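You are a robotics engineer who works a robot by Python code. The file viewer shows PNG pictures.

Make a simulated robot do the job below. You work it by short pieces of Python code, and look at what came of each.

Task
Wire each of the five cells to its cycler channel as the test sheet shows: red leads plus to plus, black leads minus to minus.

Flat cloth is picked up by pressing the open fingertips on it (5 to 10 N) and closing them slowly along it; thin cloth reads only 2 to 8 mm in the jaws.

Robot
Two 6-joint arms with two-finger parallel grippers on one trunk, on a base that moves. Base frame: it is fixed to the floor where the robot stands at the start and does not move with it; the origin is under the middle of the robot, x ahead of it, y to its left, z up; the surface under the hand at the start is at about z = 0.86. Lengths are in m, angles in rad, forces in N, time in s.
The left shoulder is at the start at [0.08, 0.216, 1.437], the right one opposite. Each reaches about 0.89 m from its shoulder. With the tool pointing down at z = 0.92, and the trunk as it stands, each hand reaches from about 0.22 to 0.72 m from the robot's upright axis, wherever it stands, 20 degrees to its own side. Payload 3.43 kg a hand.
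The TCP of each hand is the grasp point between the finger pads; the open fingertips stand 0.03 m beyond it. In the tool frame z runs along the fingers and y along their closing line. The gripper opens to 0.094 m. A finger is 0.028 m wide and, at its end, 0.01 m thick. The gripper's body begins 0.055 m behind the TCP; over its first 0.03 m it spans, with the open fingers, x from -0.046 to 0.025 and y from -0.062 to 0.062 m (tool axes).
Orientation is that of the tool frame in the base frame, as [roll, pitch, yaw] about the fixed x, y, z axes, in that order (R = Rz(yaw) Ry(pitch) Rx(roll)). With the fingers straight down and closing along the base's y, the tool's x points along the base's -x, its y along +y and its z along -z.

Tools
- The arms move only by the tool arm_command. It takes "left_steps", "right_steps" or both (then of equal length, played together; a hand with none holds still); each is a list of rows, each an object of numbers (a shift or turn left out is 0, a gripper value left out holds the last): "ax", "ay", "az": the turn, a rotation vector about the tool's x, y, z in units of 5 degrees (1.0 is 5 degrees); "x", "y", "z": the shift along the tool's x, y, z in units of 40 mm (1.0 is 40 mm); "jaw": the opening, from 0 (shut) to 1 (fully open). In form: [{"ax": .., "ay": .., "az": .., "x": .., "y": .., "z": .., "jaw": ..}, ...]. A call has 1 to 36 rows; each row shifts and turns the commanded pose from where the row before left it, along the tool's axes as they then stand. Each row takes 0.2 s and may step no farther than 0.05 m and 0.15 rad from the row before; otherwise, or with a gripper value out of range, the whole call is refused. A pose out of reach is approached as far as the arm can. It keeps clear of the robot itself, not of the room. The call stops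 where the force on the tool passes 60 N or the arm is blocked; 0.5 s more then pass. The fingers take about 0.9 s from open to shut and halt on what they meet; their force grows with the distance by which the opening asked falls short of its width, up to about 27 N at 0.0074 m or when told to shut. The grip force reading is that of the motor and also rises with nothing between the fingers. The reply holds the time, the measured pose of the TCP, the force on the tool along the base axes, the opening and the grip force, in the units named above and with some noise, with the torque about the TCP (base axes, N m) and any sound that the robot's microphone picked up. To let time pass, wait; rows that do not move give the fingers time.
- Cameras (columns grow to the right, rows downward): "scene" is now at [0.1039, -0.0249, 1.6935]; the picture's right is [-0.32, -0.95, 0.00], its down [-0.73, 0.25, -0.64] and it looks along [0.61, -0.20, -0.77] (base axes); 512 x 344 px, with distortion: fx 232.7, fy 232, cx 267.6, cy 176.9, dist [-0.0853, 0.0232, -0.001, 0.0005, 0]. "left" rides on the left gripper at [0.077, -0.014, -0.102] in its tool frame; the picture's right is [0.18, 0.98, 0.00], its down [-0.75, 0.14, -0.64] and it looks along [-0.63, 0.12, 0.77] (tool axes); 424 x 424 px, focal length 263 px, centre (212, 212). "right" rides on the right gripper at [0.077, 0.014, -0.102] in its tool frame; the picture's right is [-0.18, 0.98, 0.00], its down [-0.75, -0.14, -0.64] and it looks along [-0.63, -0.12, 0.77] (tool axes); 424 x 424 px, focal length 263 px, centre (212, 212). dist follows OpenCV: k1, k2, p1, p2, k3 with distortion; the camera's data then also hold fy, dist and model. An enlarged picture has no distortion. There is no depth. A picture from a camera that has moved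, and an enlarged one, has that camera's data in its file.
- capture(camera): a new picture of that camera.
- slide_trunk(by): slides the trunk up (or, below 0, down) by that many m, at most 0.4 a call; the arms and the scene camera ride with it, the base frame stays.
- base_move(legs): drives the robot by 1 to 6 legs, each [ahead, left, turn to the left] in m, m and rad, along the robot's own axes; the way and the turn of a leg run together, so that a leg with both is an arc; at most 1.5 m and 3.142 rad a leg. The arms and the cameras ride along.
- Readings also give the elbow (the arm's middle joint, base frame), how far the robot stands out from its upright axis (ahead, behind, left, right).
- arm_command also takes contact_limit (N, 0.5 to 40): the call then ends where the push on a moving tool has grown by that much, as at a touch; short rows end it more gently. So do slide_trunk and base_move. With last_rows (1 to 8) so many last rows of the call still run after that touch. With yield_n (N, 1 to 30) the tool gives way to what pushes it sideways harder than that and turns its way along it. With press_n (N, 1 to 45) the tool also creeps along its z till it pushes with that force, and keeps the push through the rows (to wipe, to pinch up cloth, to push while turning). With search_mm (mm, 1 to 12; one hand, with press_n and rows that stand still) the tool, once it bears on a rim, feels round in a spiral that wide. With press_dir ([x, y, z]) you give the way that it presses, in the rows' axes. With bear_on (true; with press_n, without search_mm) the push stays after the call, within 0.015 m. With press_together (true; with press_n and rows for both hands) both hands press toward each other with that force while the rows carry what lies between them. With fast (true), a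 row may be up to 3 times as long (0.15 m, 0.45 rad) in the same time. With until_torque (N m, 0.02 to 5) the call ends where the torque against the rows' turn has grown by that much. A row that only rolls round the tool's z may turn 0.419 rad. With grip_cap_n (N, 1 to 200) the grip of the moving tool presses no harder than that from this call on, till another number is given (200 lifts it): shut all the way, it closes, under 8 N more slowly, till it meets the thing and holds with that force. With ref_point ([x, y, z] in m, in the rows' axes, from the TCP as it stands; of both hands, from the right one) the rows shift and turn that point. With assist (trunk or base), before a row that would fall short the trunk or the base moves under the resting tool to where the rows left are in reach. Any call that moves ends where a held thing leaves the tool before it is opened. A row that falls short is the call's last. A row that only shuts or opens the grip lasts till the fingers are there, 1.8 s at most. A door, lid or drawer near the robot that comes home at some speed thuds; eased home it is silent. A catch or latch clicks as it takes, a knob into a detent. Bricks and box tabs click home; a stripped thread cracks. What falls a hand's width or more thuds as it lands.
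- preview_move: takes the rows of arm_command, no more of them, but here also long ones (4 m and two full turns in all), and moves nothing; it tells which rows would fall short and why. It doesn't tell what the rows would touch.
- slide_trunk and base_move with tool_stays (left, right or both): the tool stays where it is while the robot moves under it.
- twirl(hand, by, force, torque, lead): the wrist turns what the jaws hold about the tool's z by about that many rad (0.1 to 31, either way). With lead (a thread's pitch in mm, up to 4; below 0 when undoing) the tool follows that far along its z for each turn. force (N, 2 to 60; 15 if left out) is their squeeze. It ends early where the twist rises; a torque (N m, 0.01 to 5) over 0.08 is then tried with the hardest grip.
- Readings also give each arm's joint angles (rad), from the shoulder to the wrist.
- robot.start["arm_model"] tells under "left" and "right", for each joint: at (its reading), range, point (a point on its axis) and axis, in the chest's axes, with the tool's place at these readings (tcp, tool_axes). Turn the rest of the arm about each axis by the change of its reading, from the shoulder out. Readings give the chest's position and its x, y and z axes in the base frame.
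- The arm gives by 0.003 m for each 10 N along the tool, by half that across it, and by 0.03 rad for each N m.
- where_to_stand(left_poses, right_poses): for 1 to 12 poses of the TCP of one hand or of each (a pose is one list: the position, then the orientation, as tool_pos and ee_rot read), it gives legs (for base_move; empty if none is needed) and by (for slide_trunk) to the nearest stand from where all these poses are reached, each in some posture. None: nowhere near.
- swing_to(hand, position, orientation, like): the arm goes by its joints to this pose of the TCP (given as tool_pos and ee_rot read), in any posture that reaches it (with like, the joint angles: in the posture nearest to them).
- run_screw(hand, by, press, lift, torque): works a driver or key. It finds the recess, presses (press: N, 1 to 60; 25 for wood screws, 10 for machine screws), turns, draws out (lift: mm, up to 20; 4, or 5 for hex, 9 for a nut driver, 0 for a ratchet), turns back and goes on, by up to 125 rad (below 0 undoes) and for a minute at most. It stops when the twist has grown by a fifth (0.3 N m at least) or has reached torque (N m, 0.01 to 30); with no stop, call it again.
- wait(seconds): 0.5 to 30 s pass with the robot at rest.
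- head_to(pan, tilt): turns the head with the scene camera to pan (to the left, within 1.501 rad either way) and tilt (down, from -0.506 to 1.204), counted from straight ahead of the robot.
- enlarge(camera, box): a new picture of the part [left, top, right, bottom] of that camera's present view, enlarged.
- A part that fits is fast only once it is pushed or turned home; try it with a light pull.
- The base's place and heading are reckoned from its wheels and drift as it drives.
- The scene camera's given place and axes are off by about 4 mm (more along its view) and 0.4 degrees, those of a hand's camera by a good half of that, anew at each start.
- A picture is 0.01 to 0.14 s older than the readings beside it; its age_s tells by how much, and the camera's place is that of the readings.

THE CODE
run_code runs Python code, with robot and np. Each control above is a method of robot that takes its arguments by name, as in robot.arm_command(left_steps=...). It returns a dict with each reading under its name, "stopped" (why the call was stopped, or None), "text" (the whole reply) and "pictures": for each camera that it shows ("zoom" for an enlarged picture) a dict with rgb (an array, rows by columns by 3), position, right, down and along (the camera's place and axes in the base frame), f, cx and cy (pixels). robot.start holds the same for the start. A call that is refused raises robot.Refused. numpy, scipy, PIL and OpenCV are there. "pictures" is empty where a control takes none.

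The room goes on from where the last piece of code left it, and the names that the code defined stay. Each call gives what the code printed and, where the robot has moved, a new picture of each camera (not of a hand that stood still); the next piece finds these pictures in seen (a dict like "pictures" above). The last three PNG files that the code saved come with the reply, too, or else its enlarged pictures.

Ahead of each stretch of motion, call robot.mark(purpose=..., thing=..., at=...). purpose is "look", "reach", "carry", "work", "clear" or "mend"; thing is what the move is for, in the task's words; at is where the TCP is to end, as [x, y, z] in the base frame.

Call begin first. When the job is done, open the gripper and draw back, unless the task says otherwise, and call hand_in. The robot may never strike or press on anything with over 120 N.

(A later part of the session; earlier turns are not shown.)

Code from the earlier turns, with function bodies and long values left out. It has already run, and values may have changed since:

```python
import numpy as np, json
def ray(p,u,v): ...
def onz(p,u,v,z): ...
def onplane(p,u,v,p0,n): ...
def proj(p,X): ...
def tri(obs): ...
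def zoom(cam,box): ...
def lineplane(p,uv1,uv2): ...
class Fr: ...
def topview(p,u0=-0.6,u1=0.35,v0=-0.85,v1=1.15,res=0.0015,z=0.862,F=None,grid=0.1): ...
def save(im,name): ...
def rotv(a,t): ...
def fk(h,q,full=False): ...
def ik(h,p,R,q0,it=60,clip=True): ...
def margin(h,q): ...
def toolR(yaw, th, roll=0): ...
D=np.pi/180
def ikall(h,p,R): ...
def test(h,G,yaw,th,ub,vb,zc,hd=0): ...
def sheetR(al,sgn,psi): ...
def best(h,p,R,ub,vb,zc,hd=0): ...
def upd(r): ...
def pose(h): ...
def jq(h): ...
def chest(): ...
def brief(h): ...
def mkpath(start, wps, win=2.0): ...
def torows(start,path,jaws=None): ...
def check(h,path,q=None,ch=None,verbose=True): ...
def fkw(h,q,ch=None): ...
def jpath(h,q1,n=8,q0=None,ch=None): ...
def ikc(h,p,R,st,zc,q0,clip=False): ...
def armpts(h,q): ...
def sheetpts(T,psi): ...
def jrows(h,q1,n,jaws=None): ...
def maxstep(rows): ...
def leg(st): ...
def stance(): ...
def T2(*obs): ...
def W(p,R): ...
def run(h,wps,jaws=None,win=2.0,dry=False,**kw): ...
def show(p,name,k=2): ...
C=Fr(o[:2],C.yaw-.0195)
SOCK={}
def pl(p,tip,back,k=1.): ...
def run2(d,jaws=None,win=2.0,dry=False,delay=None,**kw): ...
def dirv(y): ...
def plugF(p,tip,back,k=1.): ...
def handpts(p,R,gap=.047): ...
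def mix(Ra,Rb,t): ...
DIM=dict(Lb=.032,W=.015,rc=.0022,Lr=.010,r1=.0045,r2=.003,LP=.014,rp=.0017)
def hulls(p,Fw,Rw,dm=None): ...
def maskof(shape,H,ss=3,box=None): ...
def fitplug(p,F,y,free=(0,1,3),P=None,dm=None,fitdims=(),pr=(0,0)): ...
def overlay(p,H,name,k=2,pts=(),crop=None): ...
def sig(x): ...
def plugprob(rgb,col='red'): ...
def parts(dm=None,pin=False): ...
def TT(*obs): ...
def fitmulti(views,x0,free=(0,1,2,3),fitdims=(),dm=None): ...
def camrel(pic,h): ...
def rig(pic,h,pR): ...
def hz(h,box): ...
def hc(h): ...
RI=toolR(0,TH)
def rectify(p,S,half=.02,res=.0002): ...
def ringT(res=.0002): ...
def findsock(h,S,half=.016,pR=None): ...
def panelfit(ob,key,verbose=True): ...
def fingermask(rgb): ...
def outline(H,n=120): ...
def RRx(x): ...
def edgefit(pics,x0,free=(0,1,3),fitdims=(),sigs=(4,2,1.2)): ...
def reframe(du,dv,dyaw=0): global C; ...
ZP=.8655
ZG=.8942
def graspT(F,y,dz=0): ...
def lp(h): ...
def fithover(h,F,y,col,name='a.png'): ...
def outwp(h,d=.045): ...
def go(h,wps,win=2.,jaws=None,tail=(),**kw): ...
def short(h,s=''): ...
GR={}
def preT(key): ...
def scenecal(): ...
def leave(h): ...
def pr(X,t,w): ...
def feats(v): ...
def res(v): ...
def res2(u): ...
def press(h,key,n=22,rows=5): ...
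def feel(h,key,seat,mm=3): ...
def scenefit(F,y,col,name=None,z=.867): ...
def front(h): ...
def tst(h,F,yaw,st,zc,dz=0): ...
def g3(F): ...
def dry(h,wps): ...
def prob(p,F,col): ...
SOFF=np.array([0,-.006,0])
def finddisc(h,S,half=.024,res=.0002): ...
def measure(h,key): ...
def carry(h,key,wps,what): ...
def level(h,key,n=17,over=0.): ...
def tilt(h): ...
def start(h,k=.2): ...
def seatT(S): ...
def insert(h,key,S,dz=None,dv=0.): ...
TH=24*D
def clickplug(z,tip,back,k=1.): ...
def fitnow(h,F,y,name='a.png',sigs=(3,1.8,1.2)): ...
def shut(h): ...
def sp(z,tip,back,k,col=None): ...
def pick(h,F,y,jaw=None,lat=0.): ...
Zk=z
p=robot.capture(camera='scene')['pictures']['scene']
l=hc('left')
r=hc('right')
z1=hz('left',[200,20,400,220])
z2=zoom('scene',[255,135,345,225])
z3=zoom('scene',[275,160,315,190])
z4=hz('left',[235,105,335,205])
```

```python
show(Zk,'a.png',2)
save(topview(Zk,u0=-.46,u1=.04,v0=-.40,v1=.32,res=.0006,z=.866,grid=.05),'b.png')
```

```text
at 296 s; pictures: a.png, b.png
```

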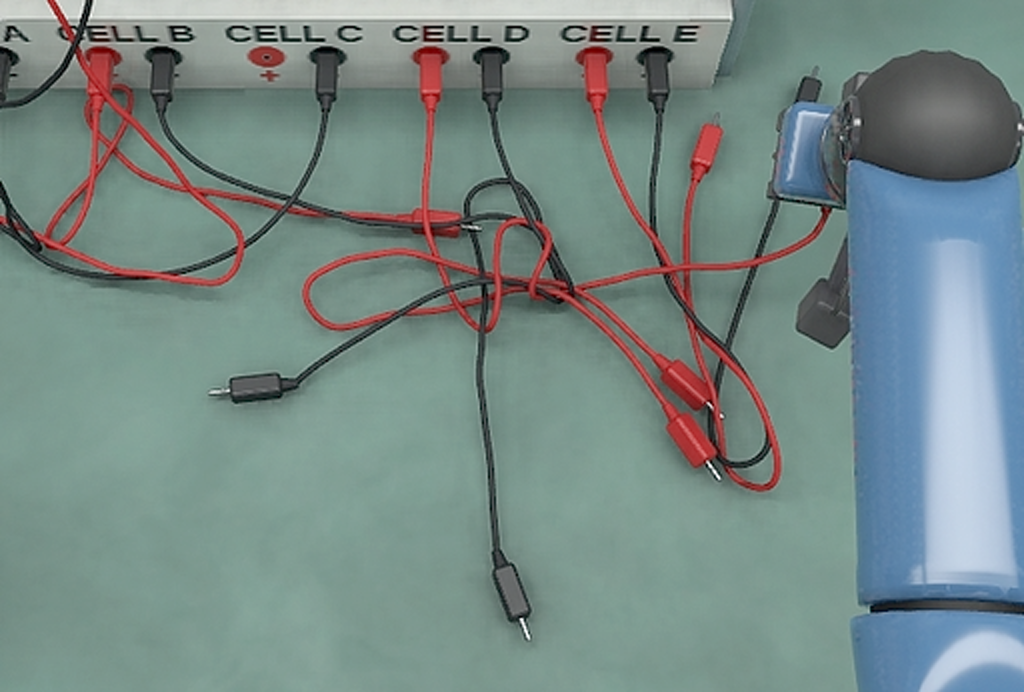

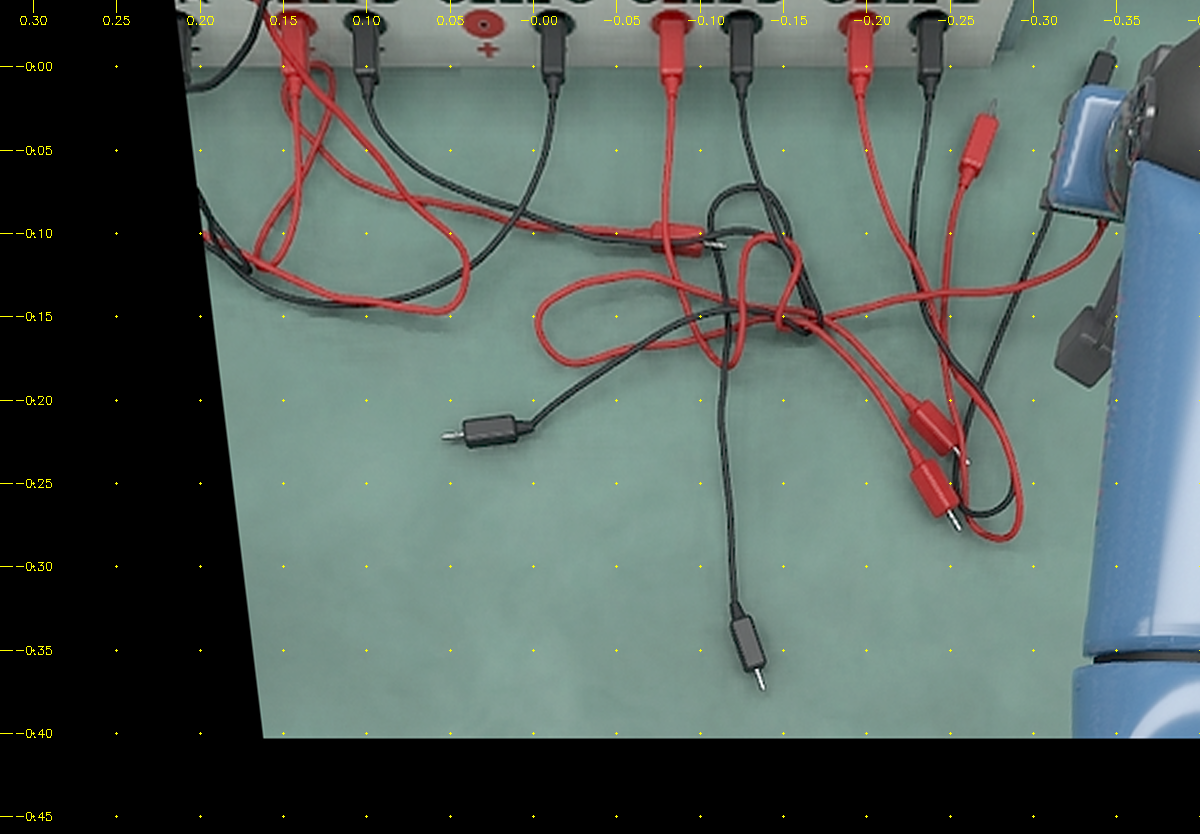

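```python
zz=zoom('scene',[292,175,328,215]); show(zz,'a.png',2)
Fa,ya=sp(Zk,(718,478),(672,415),2); Fb,yb=sp(Zk,(722,418),(665,360),2)
print(Fa,ya/D,Fb,yb/D)
from scipy.spatial.distance import cdist
def dense(p,R,gap=.03):
    pts=[[x,y*(gap/2+.01),z] for x in(-.014,0,.014) for y in(-1,1) for z in(.03,.015,0,-.015,-.03,-.045)]
    pts+=[[x,y,z] for x in np.linspace(-.046,.025,5) for y in np.linspace(-.062,.062,7) for z in(-.055,-.07,-.085,-.11,-.14)]
    pts+=[[x,y,z] for x in(.05,.075,.1) for y in(-.035,0,.035) for z in(-.088,-.11,-.13)]
    pts+=[[.045*np.cos(a),.045*np.sin(a),z] for a in np.arange(8)*np.pi/4 for z in(-.16,-.19,-.22,-.25,-.28)]
    return np.array(pts)@R.T+p
pg,Rg=graspT(Fa,ya)
print(pg, tst('left',Fa,ya/D,stance(),1.498))
for name,(p,R) in dict(now=lp('right'),a=(np.array([-.12,-.335,.955]),toolR(0,TH,35*D)),b=(np.array([-.12,-.335,.955]),toolR(-10*D,TH,35*D)),c=(np.array([-.11,-.335,.955]),toolR(0,15*D,30*D)),d=(np.array([-.11,-.335,.955]),toolR(10*D,15*D,20*D))).items():
    A=dense(p,R,.013)
    print(name,[round(cdist(A,dense(pg+[0,0,dz],Rg)).min(),3) for dz in(0,.04,.08)],A[:,2].min().round(3),A[:,0].max().round(3))
    dry('right',[(*W(p,R),.02)])
dry('left',[(*W(pg+[0,0,.05],Rg),.02),(*W(pg,Rg),.02)])
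```

```text
[-0.2687 -0.2537  0.8655] -148.46301263358592 [-0.2316 -0.2578  0.8655] -140.04090469462207
[-0.2385 -0.2351  0.8942] (0.58, -2.0)
now [np.float64(0.005), np.float64(0.003), np.float64(0.007)] 0.921 -0.094
right rows 3 max err 0.0000 min margins [1.8  1.19 0.9  2.81 0.72 2.89] max dq 0.0 end q [ 0.07  0.03  1.67 -0.05 -1.29  0.11]
a [np.float64(0.04), np.float64(0.038), np.float64(0.038)] 0.918 -0.095
right rows 7 max err 0.0000 min margins [1.48 1.19 0.9  2.16 0.61 2.68] max dq 0.16 end q [ 0.39  0.13  1.45  0.71 -1.4  -0.32]
b [np.float64(0.036), np.float64(0.022), np.float64(0.032)] 0.918 -0.091
right rows 7 max err 0.0000 min margins [1.5  1.18 0.9  2.2  0.72 2.85] max dq 0.15 end q [ 0.37  0.07  1.53  0.67 -1.29 -0.15]
c [np.float64(0.045), np.float64(0.042), np.float64(0.041)] 0.919 -0.08
right rows 7 max err 0.0000 min margins [1.53 1.19 0.9  2.29 0.49 2.73] max dq 0.14 end q [ 0.34  0.23  1.38  0.57 -1.51 -0.27]
d [np.float64(0.039), np.float64(0.039), np.float64(0.038)] 0.919 -0.066
right rows 7 max err 0.0000 min margins [1.59 1.19 0.9  2.44 0.46 2.61] max dq 0.11 end q [ 0.28  0.24  1.41  0.42 -1.55 -0.4 ]
left rows 12 max err 0.0000 min margins [1.18 1.41 0.57 2.46 0.3  0.99] max dq 0.12 end q [-0.69  0.62  0.61  0.4  -1.39 -2.01]
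at 296 s; pictures: a.png
```

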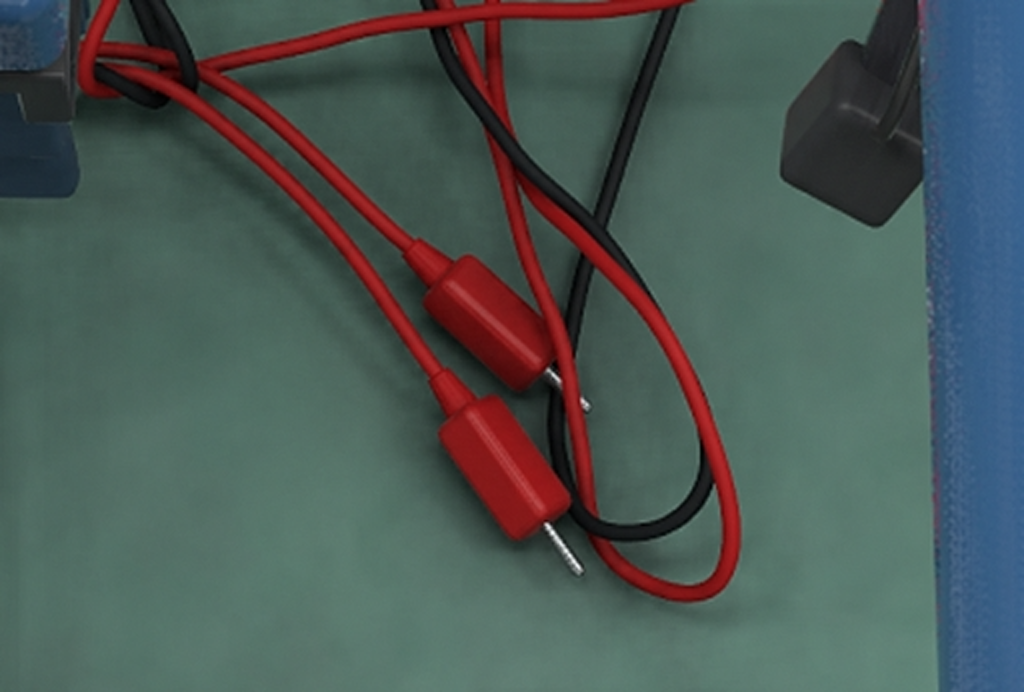

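```python
Zq=zz
pg,Rg=graspT(Fa,ya)
ph=pg+[0,0,.05]
robot.mark(purpose='reach',thing='red lead for cell C',at=[float(v) for v in C.w(pg)])
_=run2({'right':[(*W([-.11,-.335,.955],toolR(0,15*D,30*D)),.02)],'left':[(*W([-.215,-.17,.975],toolR(-118*D,14*D)),.014),(*W(ph,Rg),.014)]})
short('left');short('right')
Hq=hz('left',[150,70,330,250]); show(Hq,'a.png',2)
```

```text
right rows 7 max err 0.0000 min margins [1.53 1.19 0.9  2.29 0.49 2.73] max dq 0.14 end q [ 0.34  0.23  1.38  0.57 -1.51 -0.27]
left rows 11 max err 0.0000 min margins [1.18 1.41 0.9  2.47 0.3  1.08] max dq 0.1 end q [-0.69  0.53  0.93  0.39 -1.6  -1.92]
right t 299.1 stopped None | C [-0.1103 -0.335   0.9553] F [ 0.3756  0.1701 -0.6   ] T [-0.0018  0.0098 -0.02  ] gap 0.013 grip 27.3 q [ 0.34   0.22   1.389  0.572 -1.518 -0.276] chest z 1.4973
   > left joints allow a turn about the tool's z of: [1.047, -4.887]
   > right joints allow a turn about the tool's z of: [3.142, -2.618]
left t 299.1 stopped None | C [-0.2414 -0.2362  0.9441] F [ 0.0717 -0.3935 -0.3   ] T [-0.0098 -0.0018  0.03  ] gap 0.0279 grip 0.0 q [-0.693  0.524  0.942  0.394 -1.604 -1.911] chest z 1.4973
   > left joints allow a turn about the tool's z of: [1.047, -4.887]
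   > right joints allow a turn about the tool's z of: [3.142, -2.618]
left t 299.1 [-0.2414 -0.2362  0.9441] F [ 0.1 -0.4 -0.3] gap 0.0279 grip 0.0 
right t 299.1 [-0.1103 -0.335   0.9553] F [ 0.4  0.2 -0.6] gap 0.013 grip 27.3
at 299 s; pictures: scene, right, left, a.png
```

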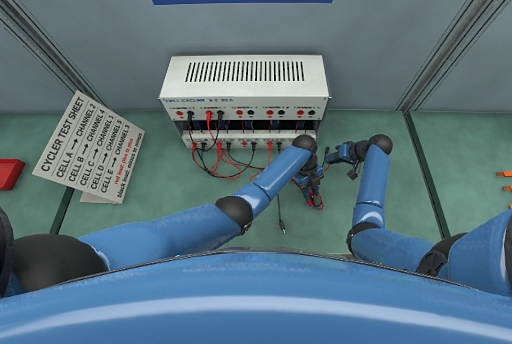

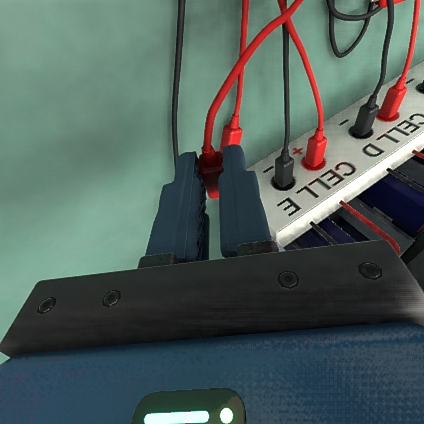

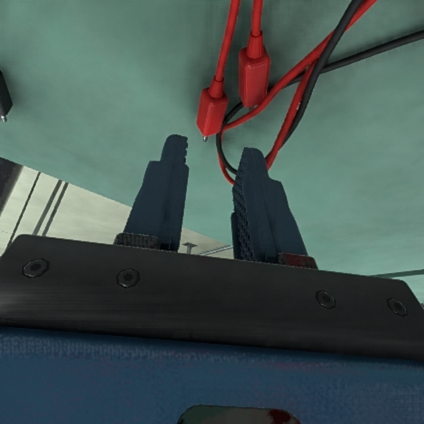

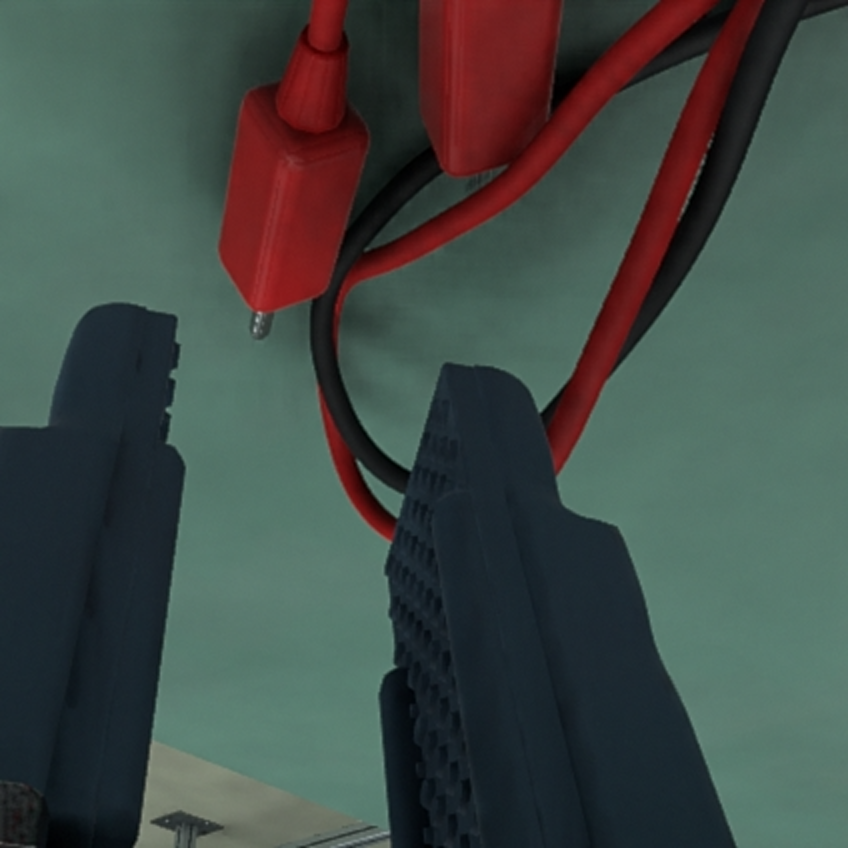

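```python
Hr=hz('left',[150,0,330,180]); show(Hr,'a.png',2)
sh=(70*424/180*2)
print('a tip',TT((Zq,580,572,2),(Hq,260,334,2)))
print('a front',TT((Zq,546,522,2),(Hq,262,290,2)))
print('a relief',TT((Zq,440,374,2),(Hq,325,40,2)))
print('a rear',TT((Zq,463,408,2),(Hq,308,118,2)))
```

```text
a tip (array([-0.2806, -0.2554,  0.8746]), [array([ 2.4, -0.9]), array([-3.2, -1.9])])
a front (array([-0.2701, -0.2477,  0.878 ]), [array([ 1.7, -0.6]), array([-2.4, -1.5])])
a relief (array([-0.2344, -0.2266,  0.8783]), [array([ 2.3, -0.8]), array([-4.1, -2.9])])
a rear (array([-0.2429, -0.2314,  0.8793]), [array([ 3. , -1.1]), array([-5.2, -3.4])])
at 299 s; pictures: a.png
```

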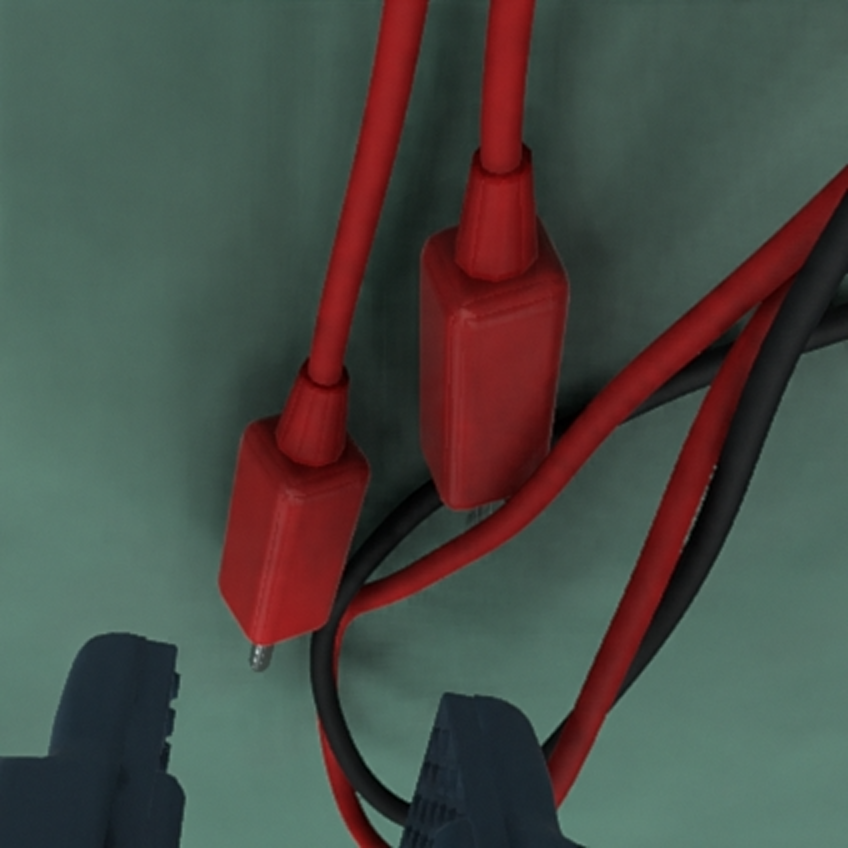

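```python
print(DIM)
Zq2=dict(Zq);Zq2['position']=np.array(Zq['position'])+C.R@SOFF*0.7
res={}
for nm,F0,y0 in(('a',[-.268,-.247,.875],-149),('b',[-.232,-.25,.875],-140)):
    best=None
    for roll in(-35,35):
      for z0 in(.870,.877):
        F1=np.array(F0);F1[2]=z0
        px=(262,615) if nm=='a' else (485,470)
        F1=C.l(onz(Hr,px[0]/2,px[1]/2,z0))
        r=edgefit([Hr],np.r_[F1,y0*D,0,roll*D],free=(0,1,2,3,4,5),sigs=(4,2.5,1.5,1.2))
        print(nm,r[0][:3].round(4),(r[0][3:]/D).round(1),round(r[3],3))
        if best is None or r[3]>best[3]:best=r
    res[nm]=best
overlay(Hr,res['a'][2][0]+res['b'][2][0],'a.png',2)
H=hulls(Zq2,C.w(res['a'][0][:3]),RRx(res['a'][0]))+hulls(Zq2,C.w(res['b'][0][:3]),RRx(res['b'][0]))
_=overlay(Zq2,H,'b.png',2)
```

```text
{'Lb': 0.032, 'W': 0.014, 'rc': 0.0026, 'Lr': 0.0095, 'r1': 0.004, 'r2': 0.003, 'LP': 0.014, 'rp': 0.0017}
a [-0.2753 -0.254   0.8686] [-148.3    2.8  -32.6] 0.525
a [-0.2755 -0.2541  0.8685] [-148.3    2.7  -32.5] 0.525
a [-0.2755 -0.2542  0.8684] [-148.4    2.8   58.3] 0.524
a [-0.2746 -0.2535  0.8694] [-148.4    3.7   58.6] 0.525
b [-0.2361 -0.2566  0.8685] [-133.5    9.   -20. ] 0.427
b [-0.2327 -0.2529  0.8792] [-132.9    5.8   -8.6] 0.358
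b [-0.2355 -0.2567  0.8721] [-133.    -4.8   22.5] 0.329
b [-0.2304 -0.2525  0.8751] [-129.7   24.8    5.6] 0.342
at 299 s; pictures: a.png, b.png
```

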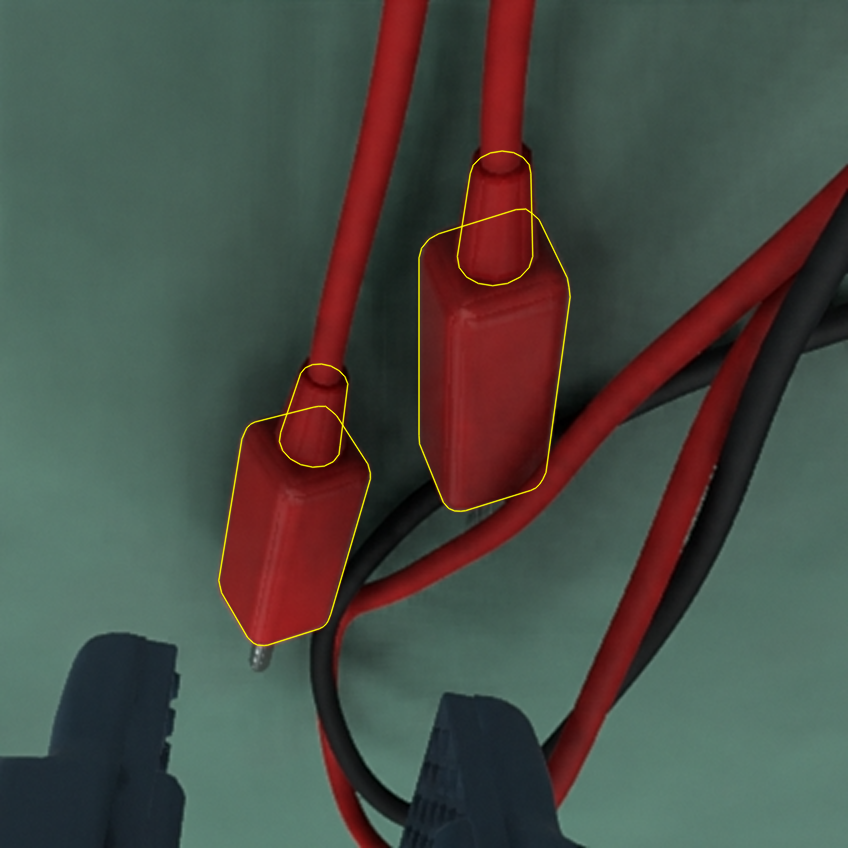

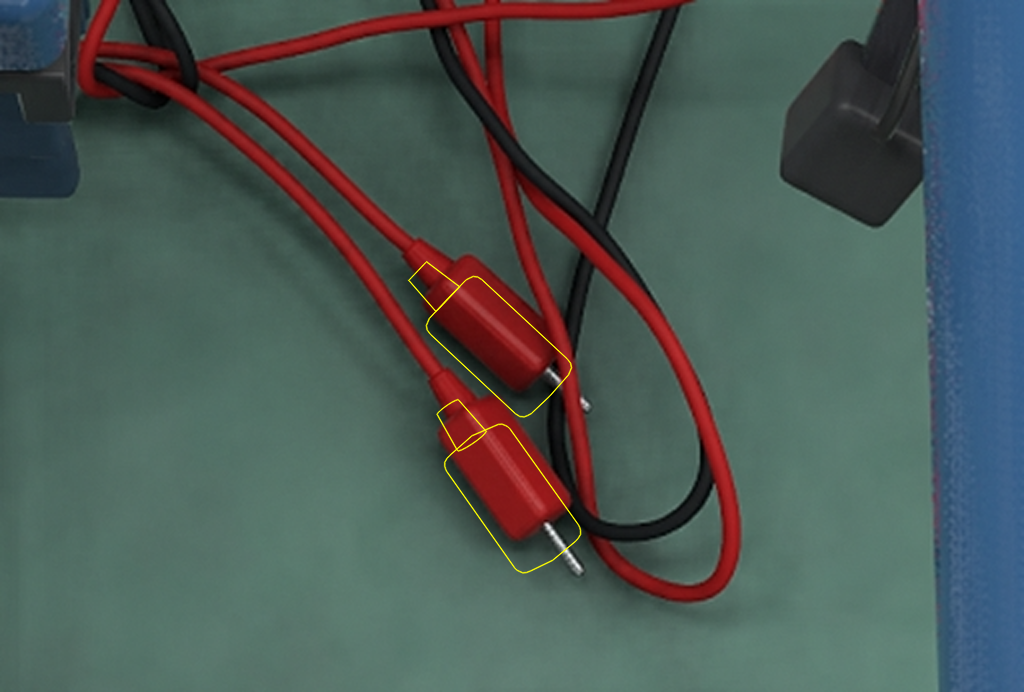

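```python
xa=res['a'][0].copy();Fa=xa[:3];ya=xa[3]
def ina(P): P=np.atleast_2d(P)-Fa;return np.c_[P@dirv(ya),P@dirv(ya+np.pi/2),P[:,2]+Fa[2]].round(4)
for nm,pts,zs in(('black',[(435,490),(400,515),(370,545),(335,610),(320,660)],(.863,.868)),('red',[(560,465),(520,515),(440,565),(360,605)],(.865,.872))):
    for z_ in zs: print(nm,z_,ina([C.l(onz(Hr,u/2,v/2,z_)) for u,v in pts]).tolist())
print(TT((Zq,588,520,2),(Hr,345,612,2)))
xb=res['b'][0];Pb=C.l(parts(None)[0]@RRx(xb).T+C.w(xb[:3]));q=ina(Pb);print('b lat min by along',[(a,q[(q[:,0]>a-.01)&(q[:,0]<=a),1].min() if ((q[:,0]>a-.01)&(q[:,0]<=a)).any() else None) for a in(-.025,-.035,-.045,-.055,-.065)],q[:,0].max(),q[:,2].max())
Pa=C.l(parts(None)[0]@RRx(xa).T+C.w(xa[:3]));q=ina(Pa);print(q.min(0),q.max(0))
```

```text
black 0.863 [[-0.0225, 0.0191, 0.863], [-0.0171, 0.0154, 0.863], [-0.0106, 0.0125, 0.863], [0.0037, 0.0102, 0.863], [0.0156, 0.01, 0.863]]
black 0.868 [[-0.0268, 0.018, 0.868], [-0.0215, 0.0145, 0.868], [-0.0153, 0.0117, 0.868], [-0.0015, 0.0094, 0.868], [0.01, 0.0093, 0.868]]
red 0.865 [[-0.0322, 0.0337, 0.865], [-0.0229, 0.0313, 0.865], [-0.0113, 0.0231, 0.865], [-0.0004, 0.0134, 0.865]]
red 0.872 [[-0.0377, 0.0315, 0.872], [-0.0289, 0.0292, 0.872], [-0.0179, 0.0214, 0.872], [-0.0076, 0.0122, 0.872]]
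(array([-0.2667, -0.2595,  0.8703]), [array([ 2.9, -1.3]), array([-4.1, -2.4])])
b lat min by along [(-0.025, np.float64(0.0141)), (-0.035, np.float64(0.0146)), (-0.045, None), (-0.055, np.float64(0.0073)), (-0.065, None)] -0.0305 0.8812
[-0.0323 -0.0087  0.8601] [0.0003 0.0087 0.8787]
at 299 s; pictures: none, as the robot has not moved
```

```python
pg,Rg=graspT(Fa,ya)
ex,ey=dirv(ya),dirv(ya+np.pi/2)
w1=pg+ex*.011-ey*.0025+[0,0,.007]
R2=toolR(ya-4*D,TH)
w2=pg+ex*.009-ey*.012+[0,0,.006]
w3=pg+ex*.0-ey*.014+[0,0,.002]
go('left',[(*W(w1+[0,0,.018],Rg),.014),(*W(w1,Rg),.009),(*W(w2,R2),.007),(*W(w3,R2),.007)],win=1.0,contact_limit=6)
z=hz('left',[137,85,297,245]);show(z,'a.png',2)
```

```text
left t 302.6 [-0.2521 -0.2288  0.8997] F [-0.6 -0.8  3.4] gap 0.028 grip 0.1 rows 8 margin 0.42 miss [-0.4  5.3 -3.5]
   > stopped in row 8 (left hand): the force on the tool changed by as much as was asked; the commanded pose now lies on the row's line, as far along as the tool got
at 303 s; pictures: scene, left, a.png
```

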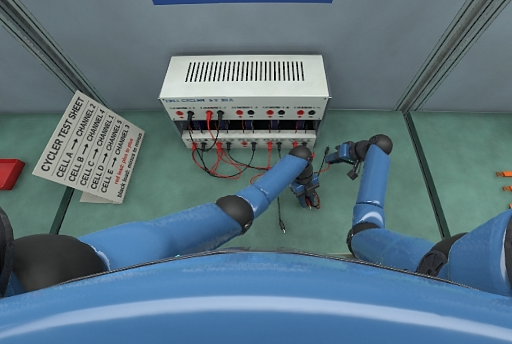

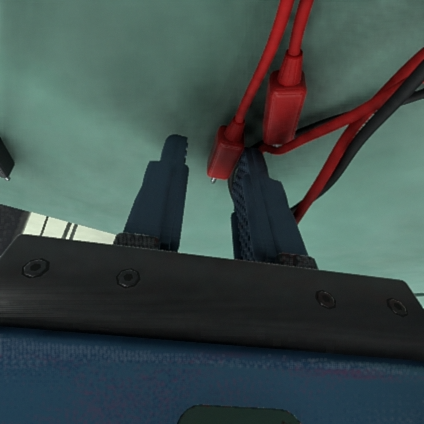

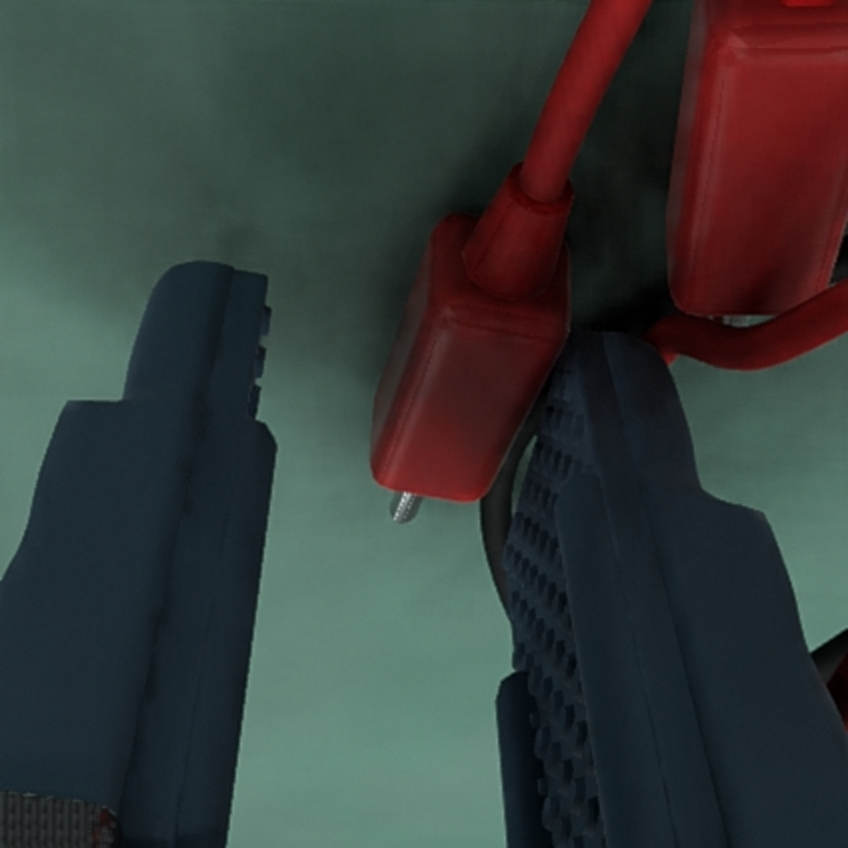

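```python
F1=C.l(onz(z,432/2,462/2,.867))
r=edgefit([z],np.r_[F1,ya-8*D,0,0],free=(0,1,2,3,4,5),sigs=(4,2.5,1.5,1.2));x=r[0]
p,R=lp('left');print(x[:3],x[3:]/D,r[3],'ahead %.4f lat %.4f'%((x[:3]-p)@dirv(x[3]),(x[:3]-p)@dirv(x[3]+np.pi/2)))
z['rgb']=(255*(z['rgb']/255.)**.6).astype(np.uint8)
_=overlay(z,r[2][0],'a.png',2)
z2=zoom('scene',[292,175,328,215]); show(z2,'b.png',2)
```

```text
[-0.273  -0.2463  0.8668] [-154.9154    0.0584   -2.1803] 0.41271894011345905 ahead 0.0264 lat 0.0070
at 303 s; pictures: a.png, b.png
```

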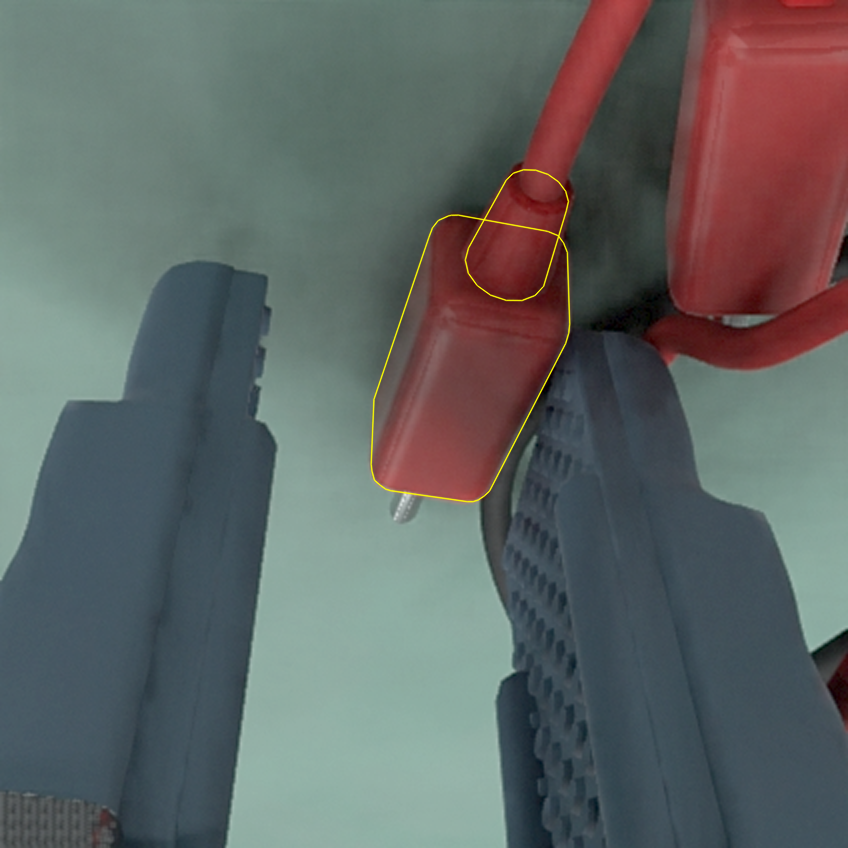

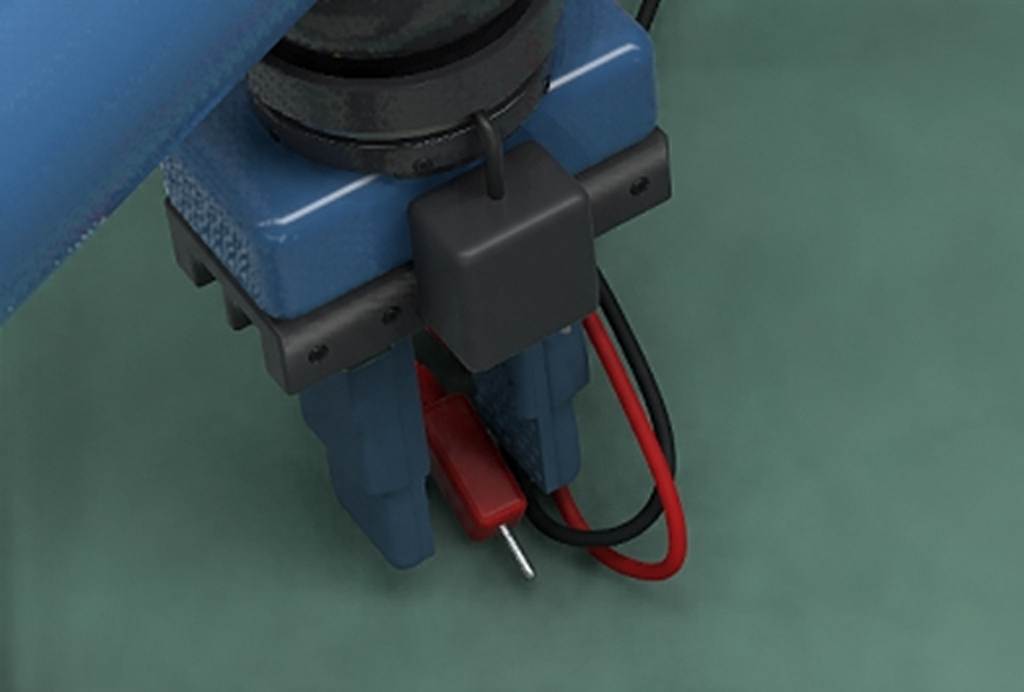

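```python
F=x[:3];y=x[3];ex,ey=dirv(y),dirv(y+np.pi/2)
p,R=lp('left');R3=toolR(y-3*D,TH)
w1=p+[0,0,.003];w2=w1-ey*.013-ex*.002;w3=w1-ey*.016-ex*.011;w4=w3.copy();w4[2]=ZG+.0005
go('left',[(*W(w1,R),.004),(*W(w2,R3),.009),(*W(w3,R3),.009),(*W(w4,R3),.006)],win=1.0,contact_limit=6)
z=hz('left',[137,85,297,245])
z['rgb']=(255*(z['rgb']/255.)**.6).astype(np.uint8);show(z,'a.png',2)
z2=zoom('scene',[290,175,326,215]); show(z2,'b.png',2)
```

```text
left t 304.8 [-0.249  -0.2065  0.8932] F [0.9 1.4 2.8] gap 0.0276 grip 0.0 rows 6 margin 0.47 miss [ 0.  -3.1  1.5]
at 305 s; pictures: scene, left, a.png, b.png
```

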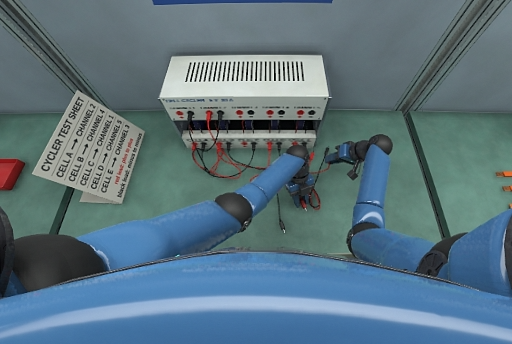

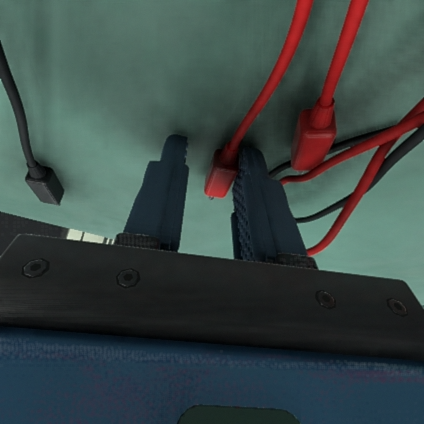

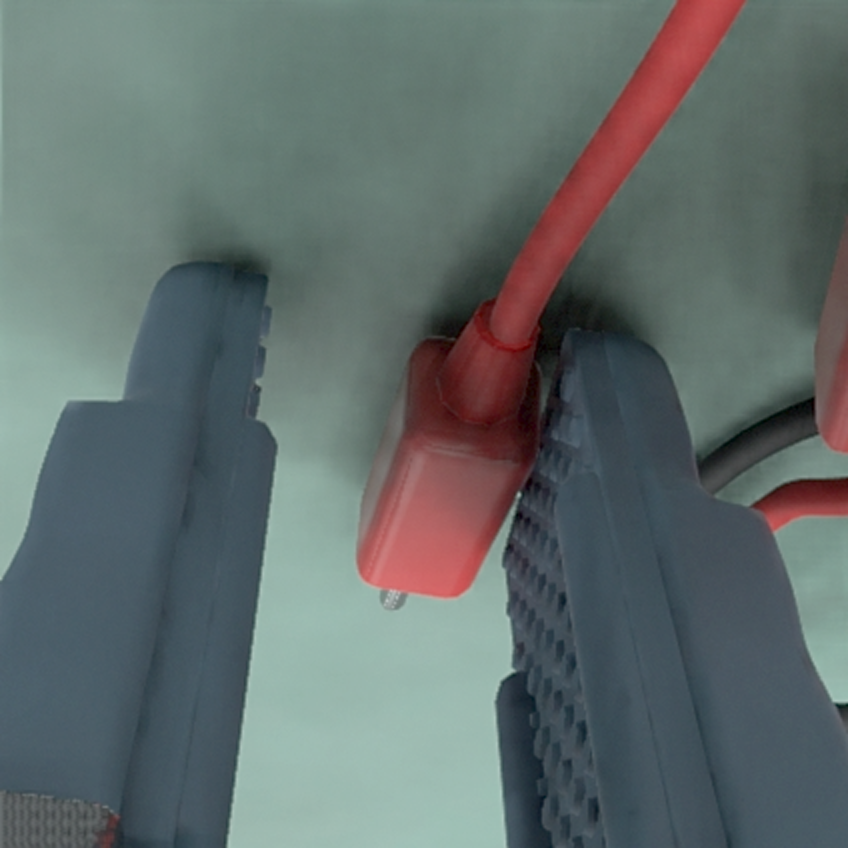

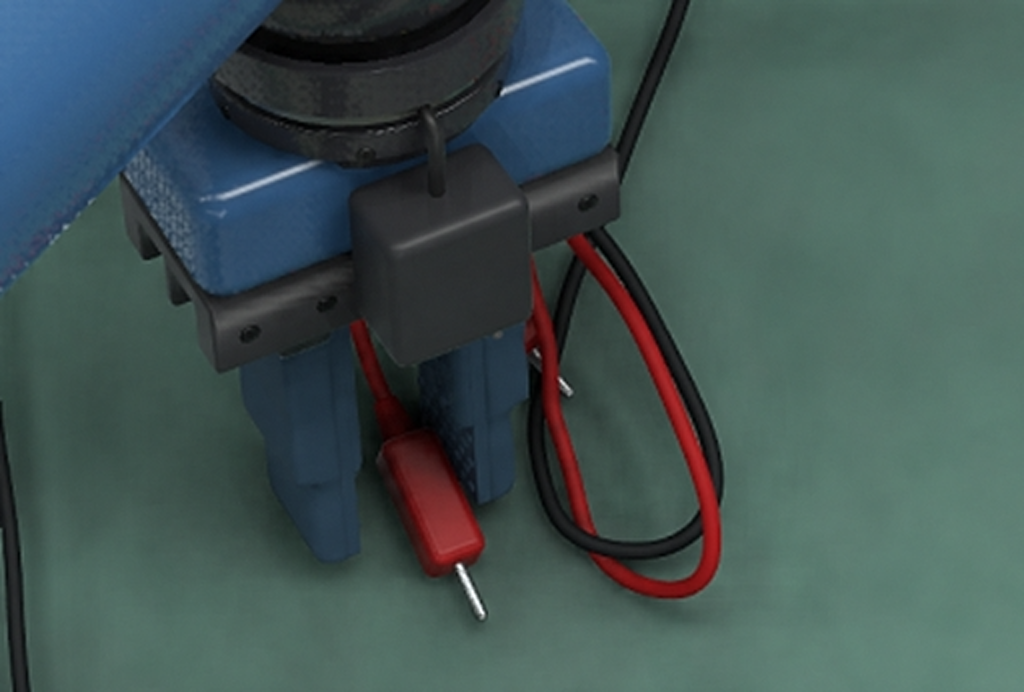

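```python
z=hz('left',[137,85,297,245])
F1=C.l(onz(z,414/2,562/2,.867))
r=edgefit([z],np.r_[F1,-160*D,0,0],free=(0,1,2,3,4,5),sigs=(4,2.5,1.5,1.2));x=r[0]
p,R=lp('left');print(x[:3],x[3:]/D,r[3],'ahead %.4f lat %.4f'%((x[:3]-p)@dirv(x[3]),(x[:3]-p)@dirv(x[3]+np.pi/2)))
_=overlay(z,r[2][0],'a.png',1.5)
F,y=fitnow('left',np.r_[C.l(onz(z,414/2,562/2,ZP))[:2],ZP],-160*D,'b.png')
```

```text
[-0.2826 -0.2264  0.866 ] [-159.9661   -0.2681   -0.9728] 0.4903422067865506 ahead 0.0384 lat 0.0071
plug [-0.2835 -0.2268  0.8655] yaw -160.5 edge 0.49 ahead 0.0394 lat 0.0072
at 305 s; pictures: a.png, b.png
```

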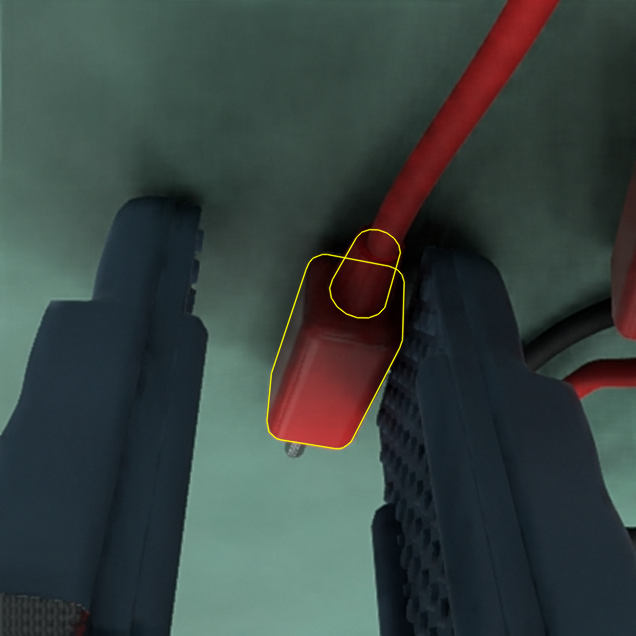

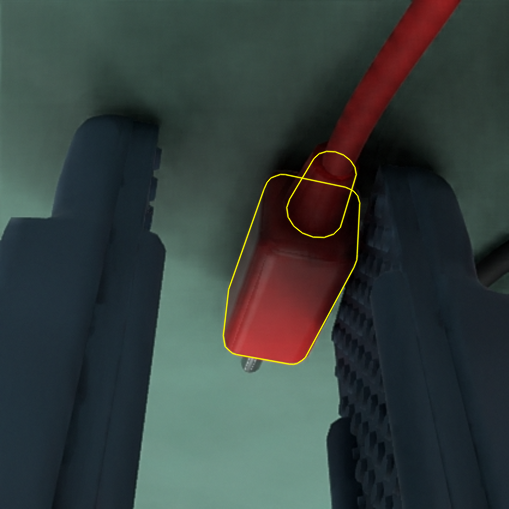

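```python
p,R=lp('left');ex,ey=dirv(y),dirv(y+np.pi/2)
Rg=toolR(-159*D,TH);pg=p+ex*.003+ey*.004;pg[2]=ZG
go('left',[(*W(pg,Rg),.005)],win=1.,tail=[dict(jaw=0)])
GR['left']=dict(z=lp('left')[0][2]);save(front('left'),'a.png')
wps=[(*W([-.275,-.21,.925],toolR(-160*D,20*D)),.015),(*W([-.385,-.19,.93],toolR(-140*D,12*D)),.015)]
dry('left',wps)
```

```text
left t 306.2 [-0.2513 -0.2117  0.8936] F [-0.6 -0.3  1.7] gap 0.0128 grip 27.6 rows 3 margin 0.50 miss [0.8 0.4 0.6]
left rows 13 max err 0.0000 min margins [0.93 1.21 0.73 2.51 0.33 0.85] max dq 0.12 end q [-0.94  0.06  1.61  0.21 -1.65 -1.49]
at 306 s; pictures: scene, left, a.png
```

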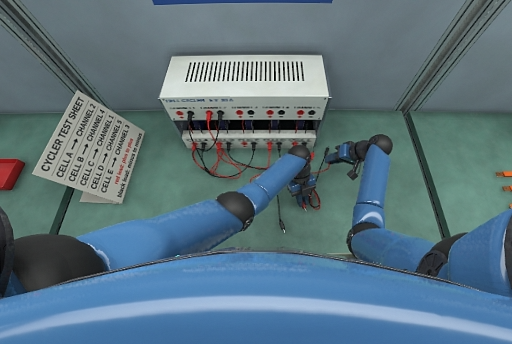

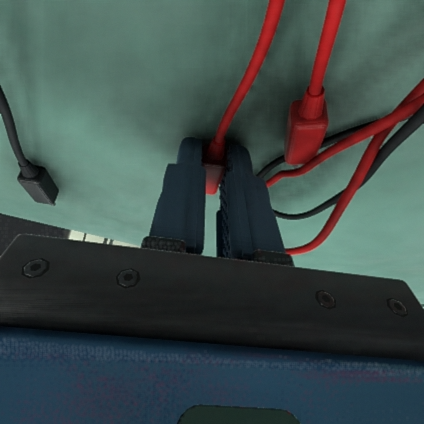

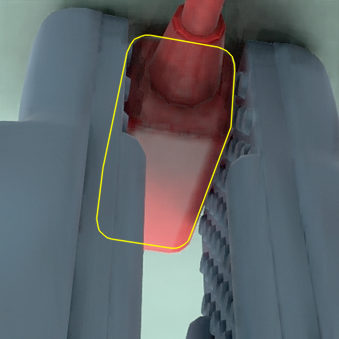

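```python
robot.mark(purpose='carry',thing='red lead for cell C, drawn out of the tangle',at=[float(v) for v in C.w([-.39,-.18,.93])])
wps=[(*W([-.275,-.21,.922],toolR(-160*D,22*D)),.015),(*W([-.39,-.18,.93],toolR(-150*D,18*D)),.015)]
go('left',wps,contact_limit=5)
short('right')
z=zoom('scene',[215,135,345,245]);show(z,'a.png',2)
```

```text
left t 313.6 [-0.3899 -0.1797  0.9294] F [1.9 0.9 0.6] gap 0.0128 grip 27.2 rows 13 margin 0.30 miss [-0.1 -0.3  0.6]
right t 313.6 [-0.1101 -0.335   0.9551] F [ 0.   1.4 -0.2] gap 0.013 grip 27.4
at 314 s; pictures: scene, left, a.png
```

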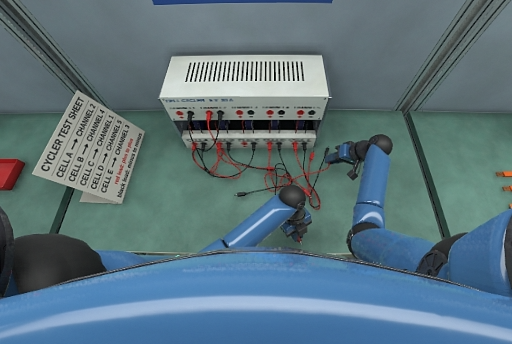

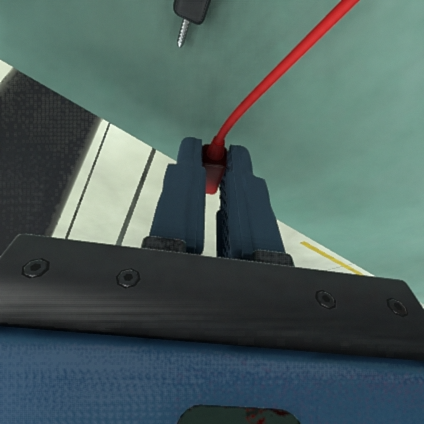

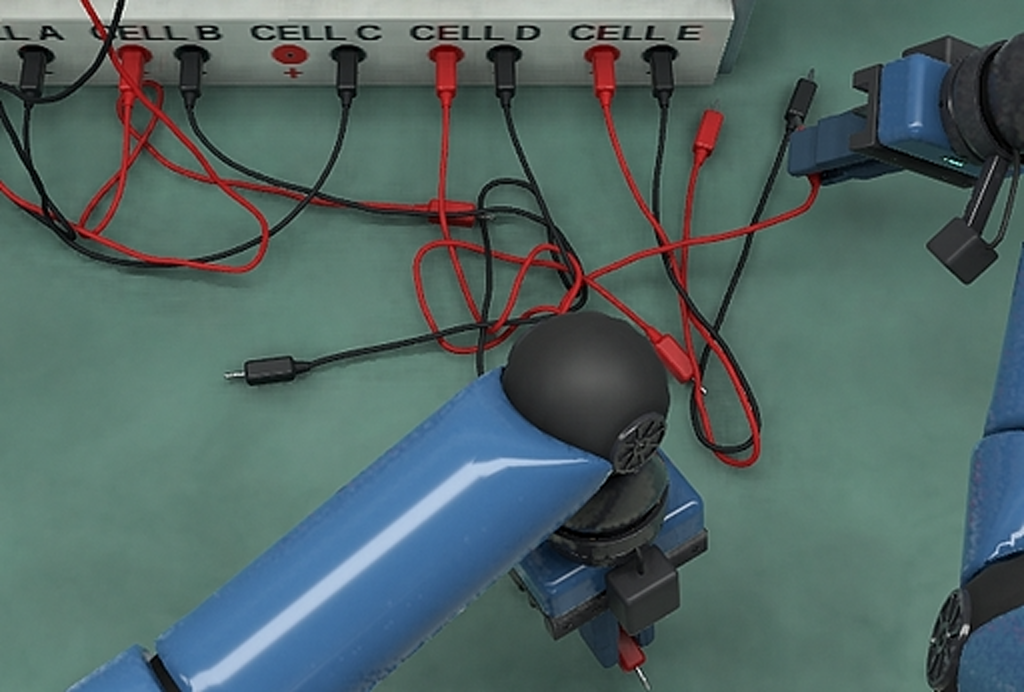

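```python
key='C+'
robot.mark(purpose='carry',thing='red lead to cell C plus',at=[float(v) for v in C.w(seatT(SOCK[key]))])
wps=[(*W([-.30,-.16,1.02],toolR(-112*D,16*D)),.025),(*W([-.205,-.11,1.05],toolR(-52*D,18*D)),.025),(*W([-.135,-.025,.995],toolR(-4*D,TH)),.025),(*W([-.10,.012,.955],RI),.018)]
dry('left',wps+[(*W(preT(key),RI),.015)])
go('left',wps)
short('right')
z=zoom('scene',[215,135,345,245]);show(z,'a.png',2)
```

```text
left rows 29 max err 0.0000 min margins [1.   1.21 0.68 2.55 0.19 1.31] max dq 0.11 end q [-0.28  0.24  1.32 -0.12 -1.16  0.31]
left t 319.3 [-0.1024  0.0137  0.9558] F [ 0.4 -0.6 -0.3] gap 0.0128 grip 27.0 rows 26 margin 0.19 miss [ 2.4 -1.7 -0.8]
right t 319.3 [-0.1103 -0.3351  0.9551] F [-0.1  0.7 -0.8] gap 0.013 grip 27.0
at 319 s; pictures: scene, left, a.png
```

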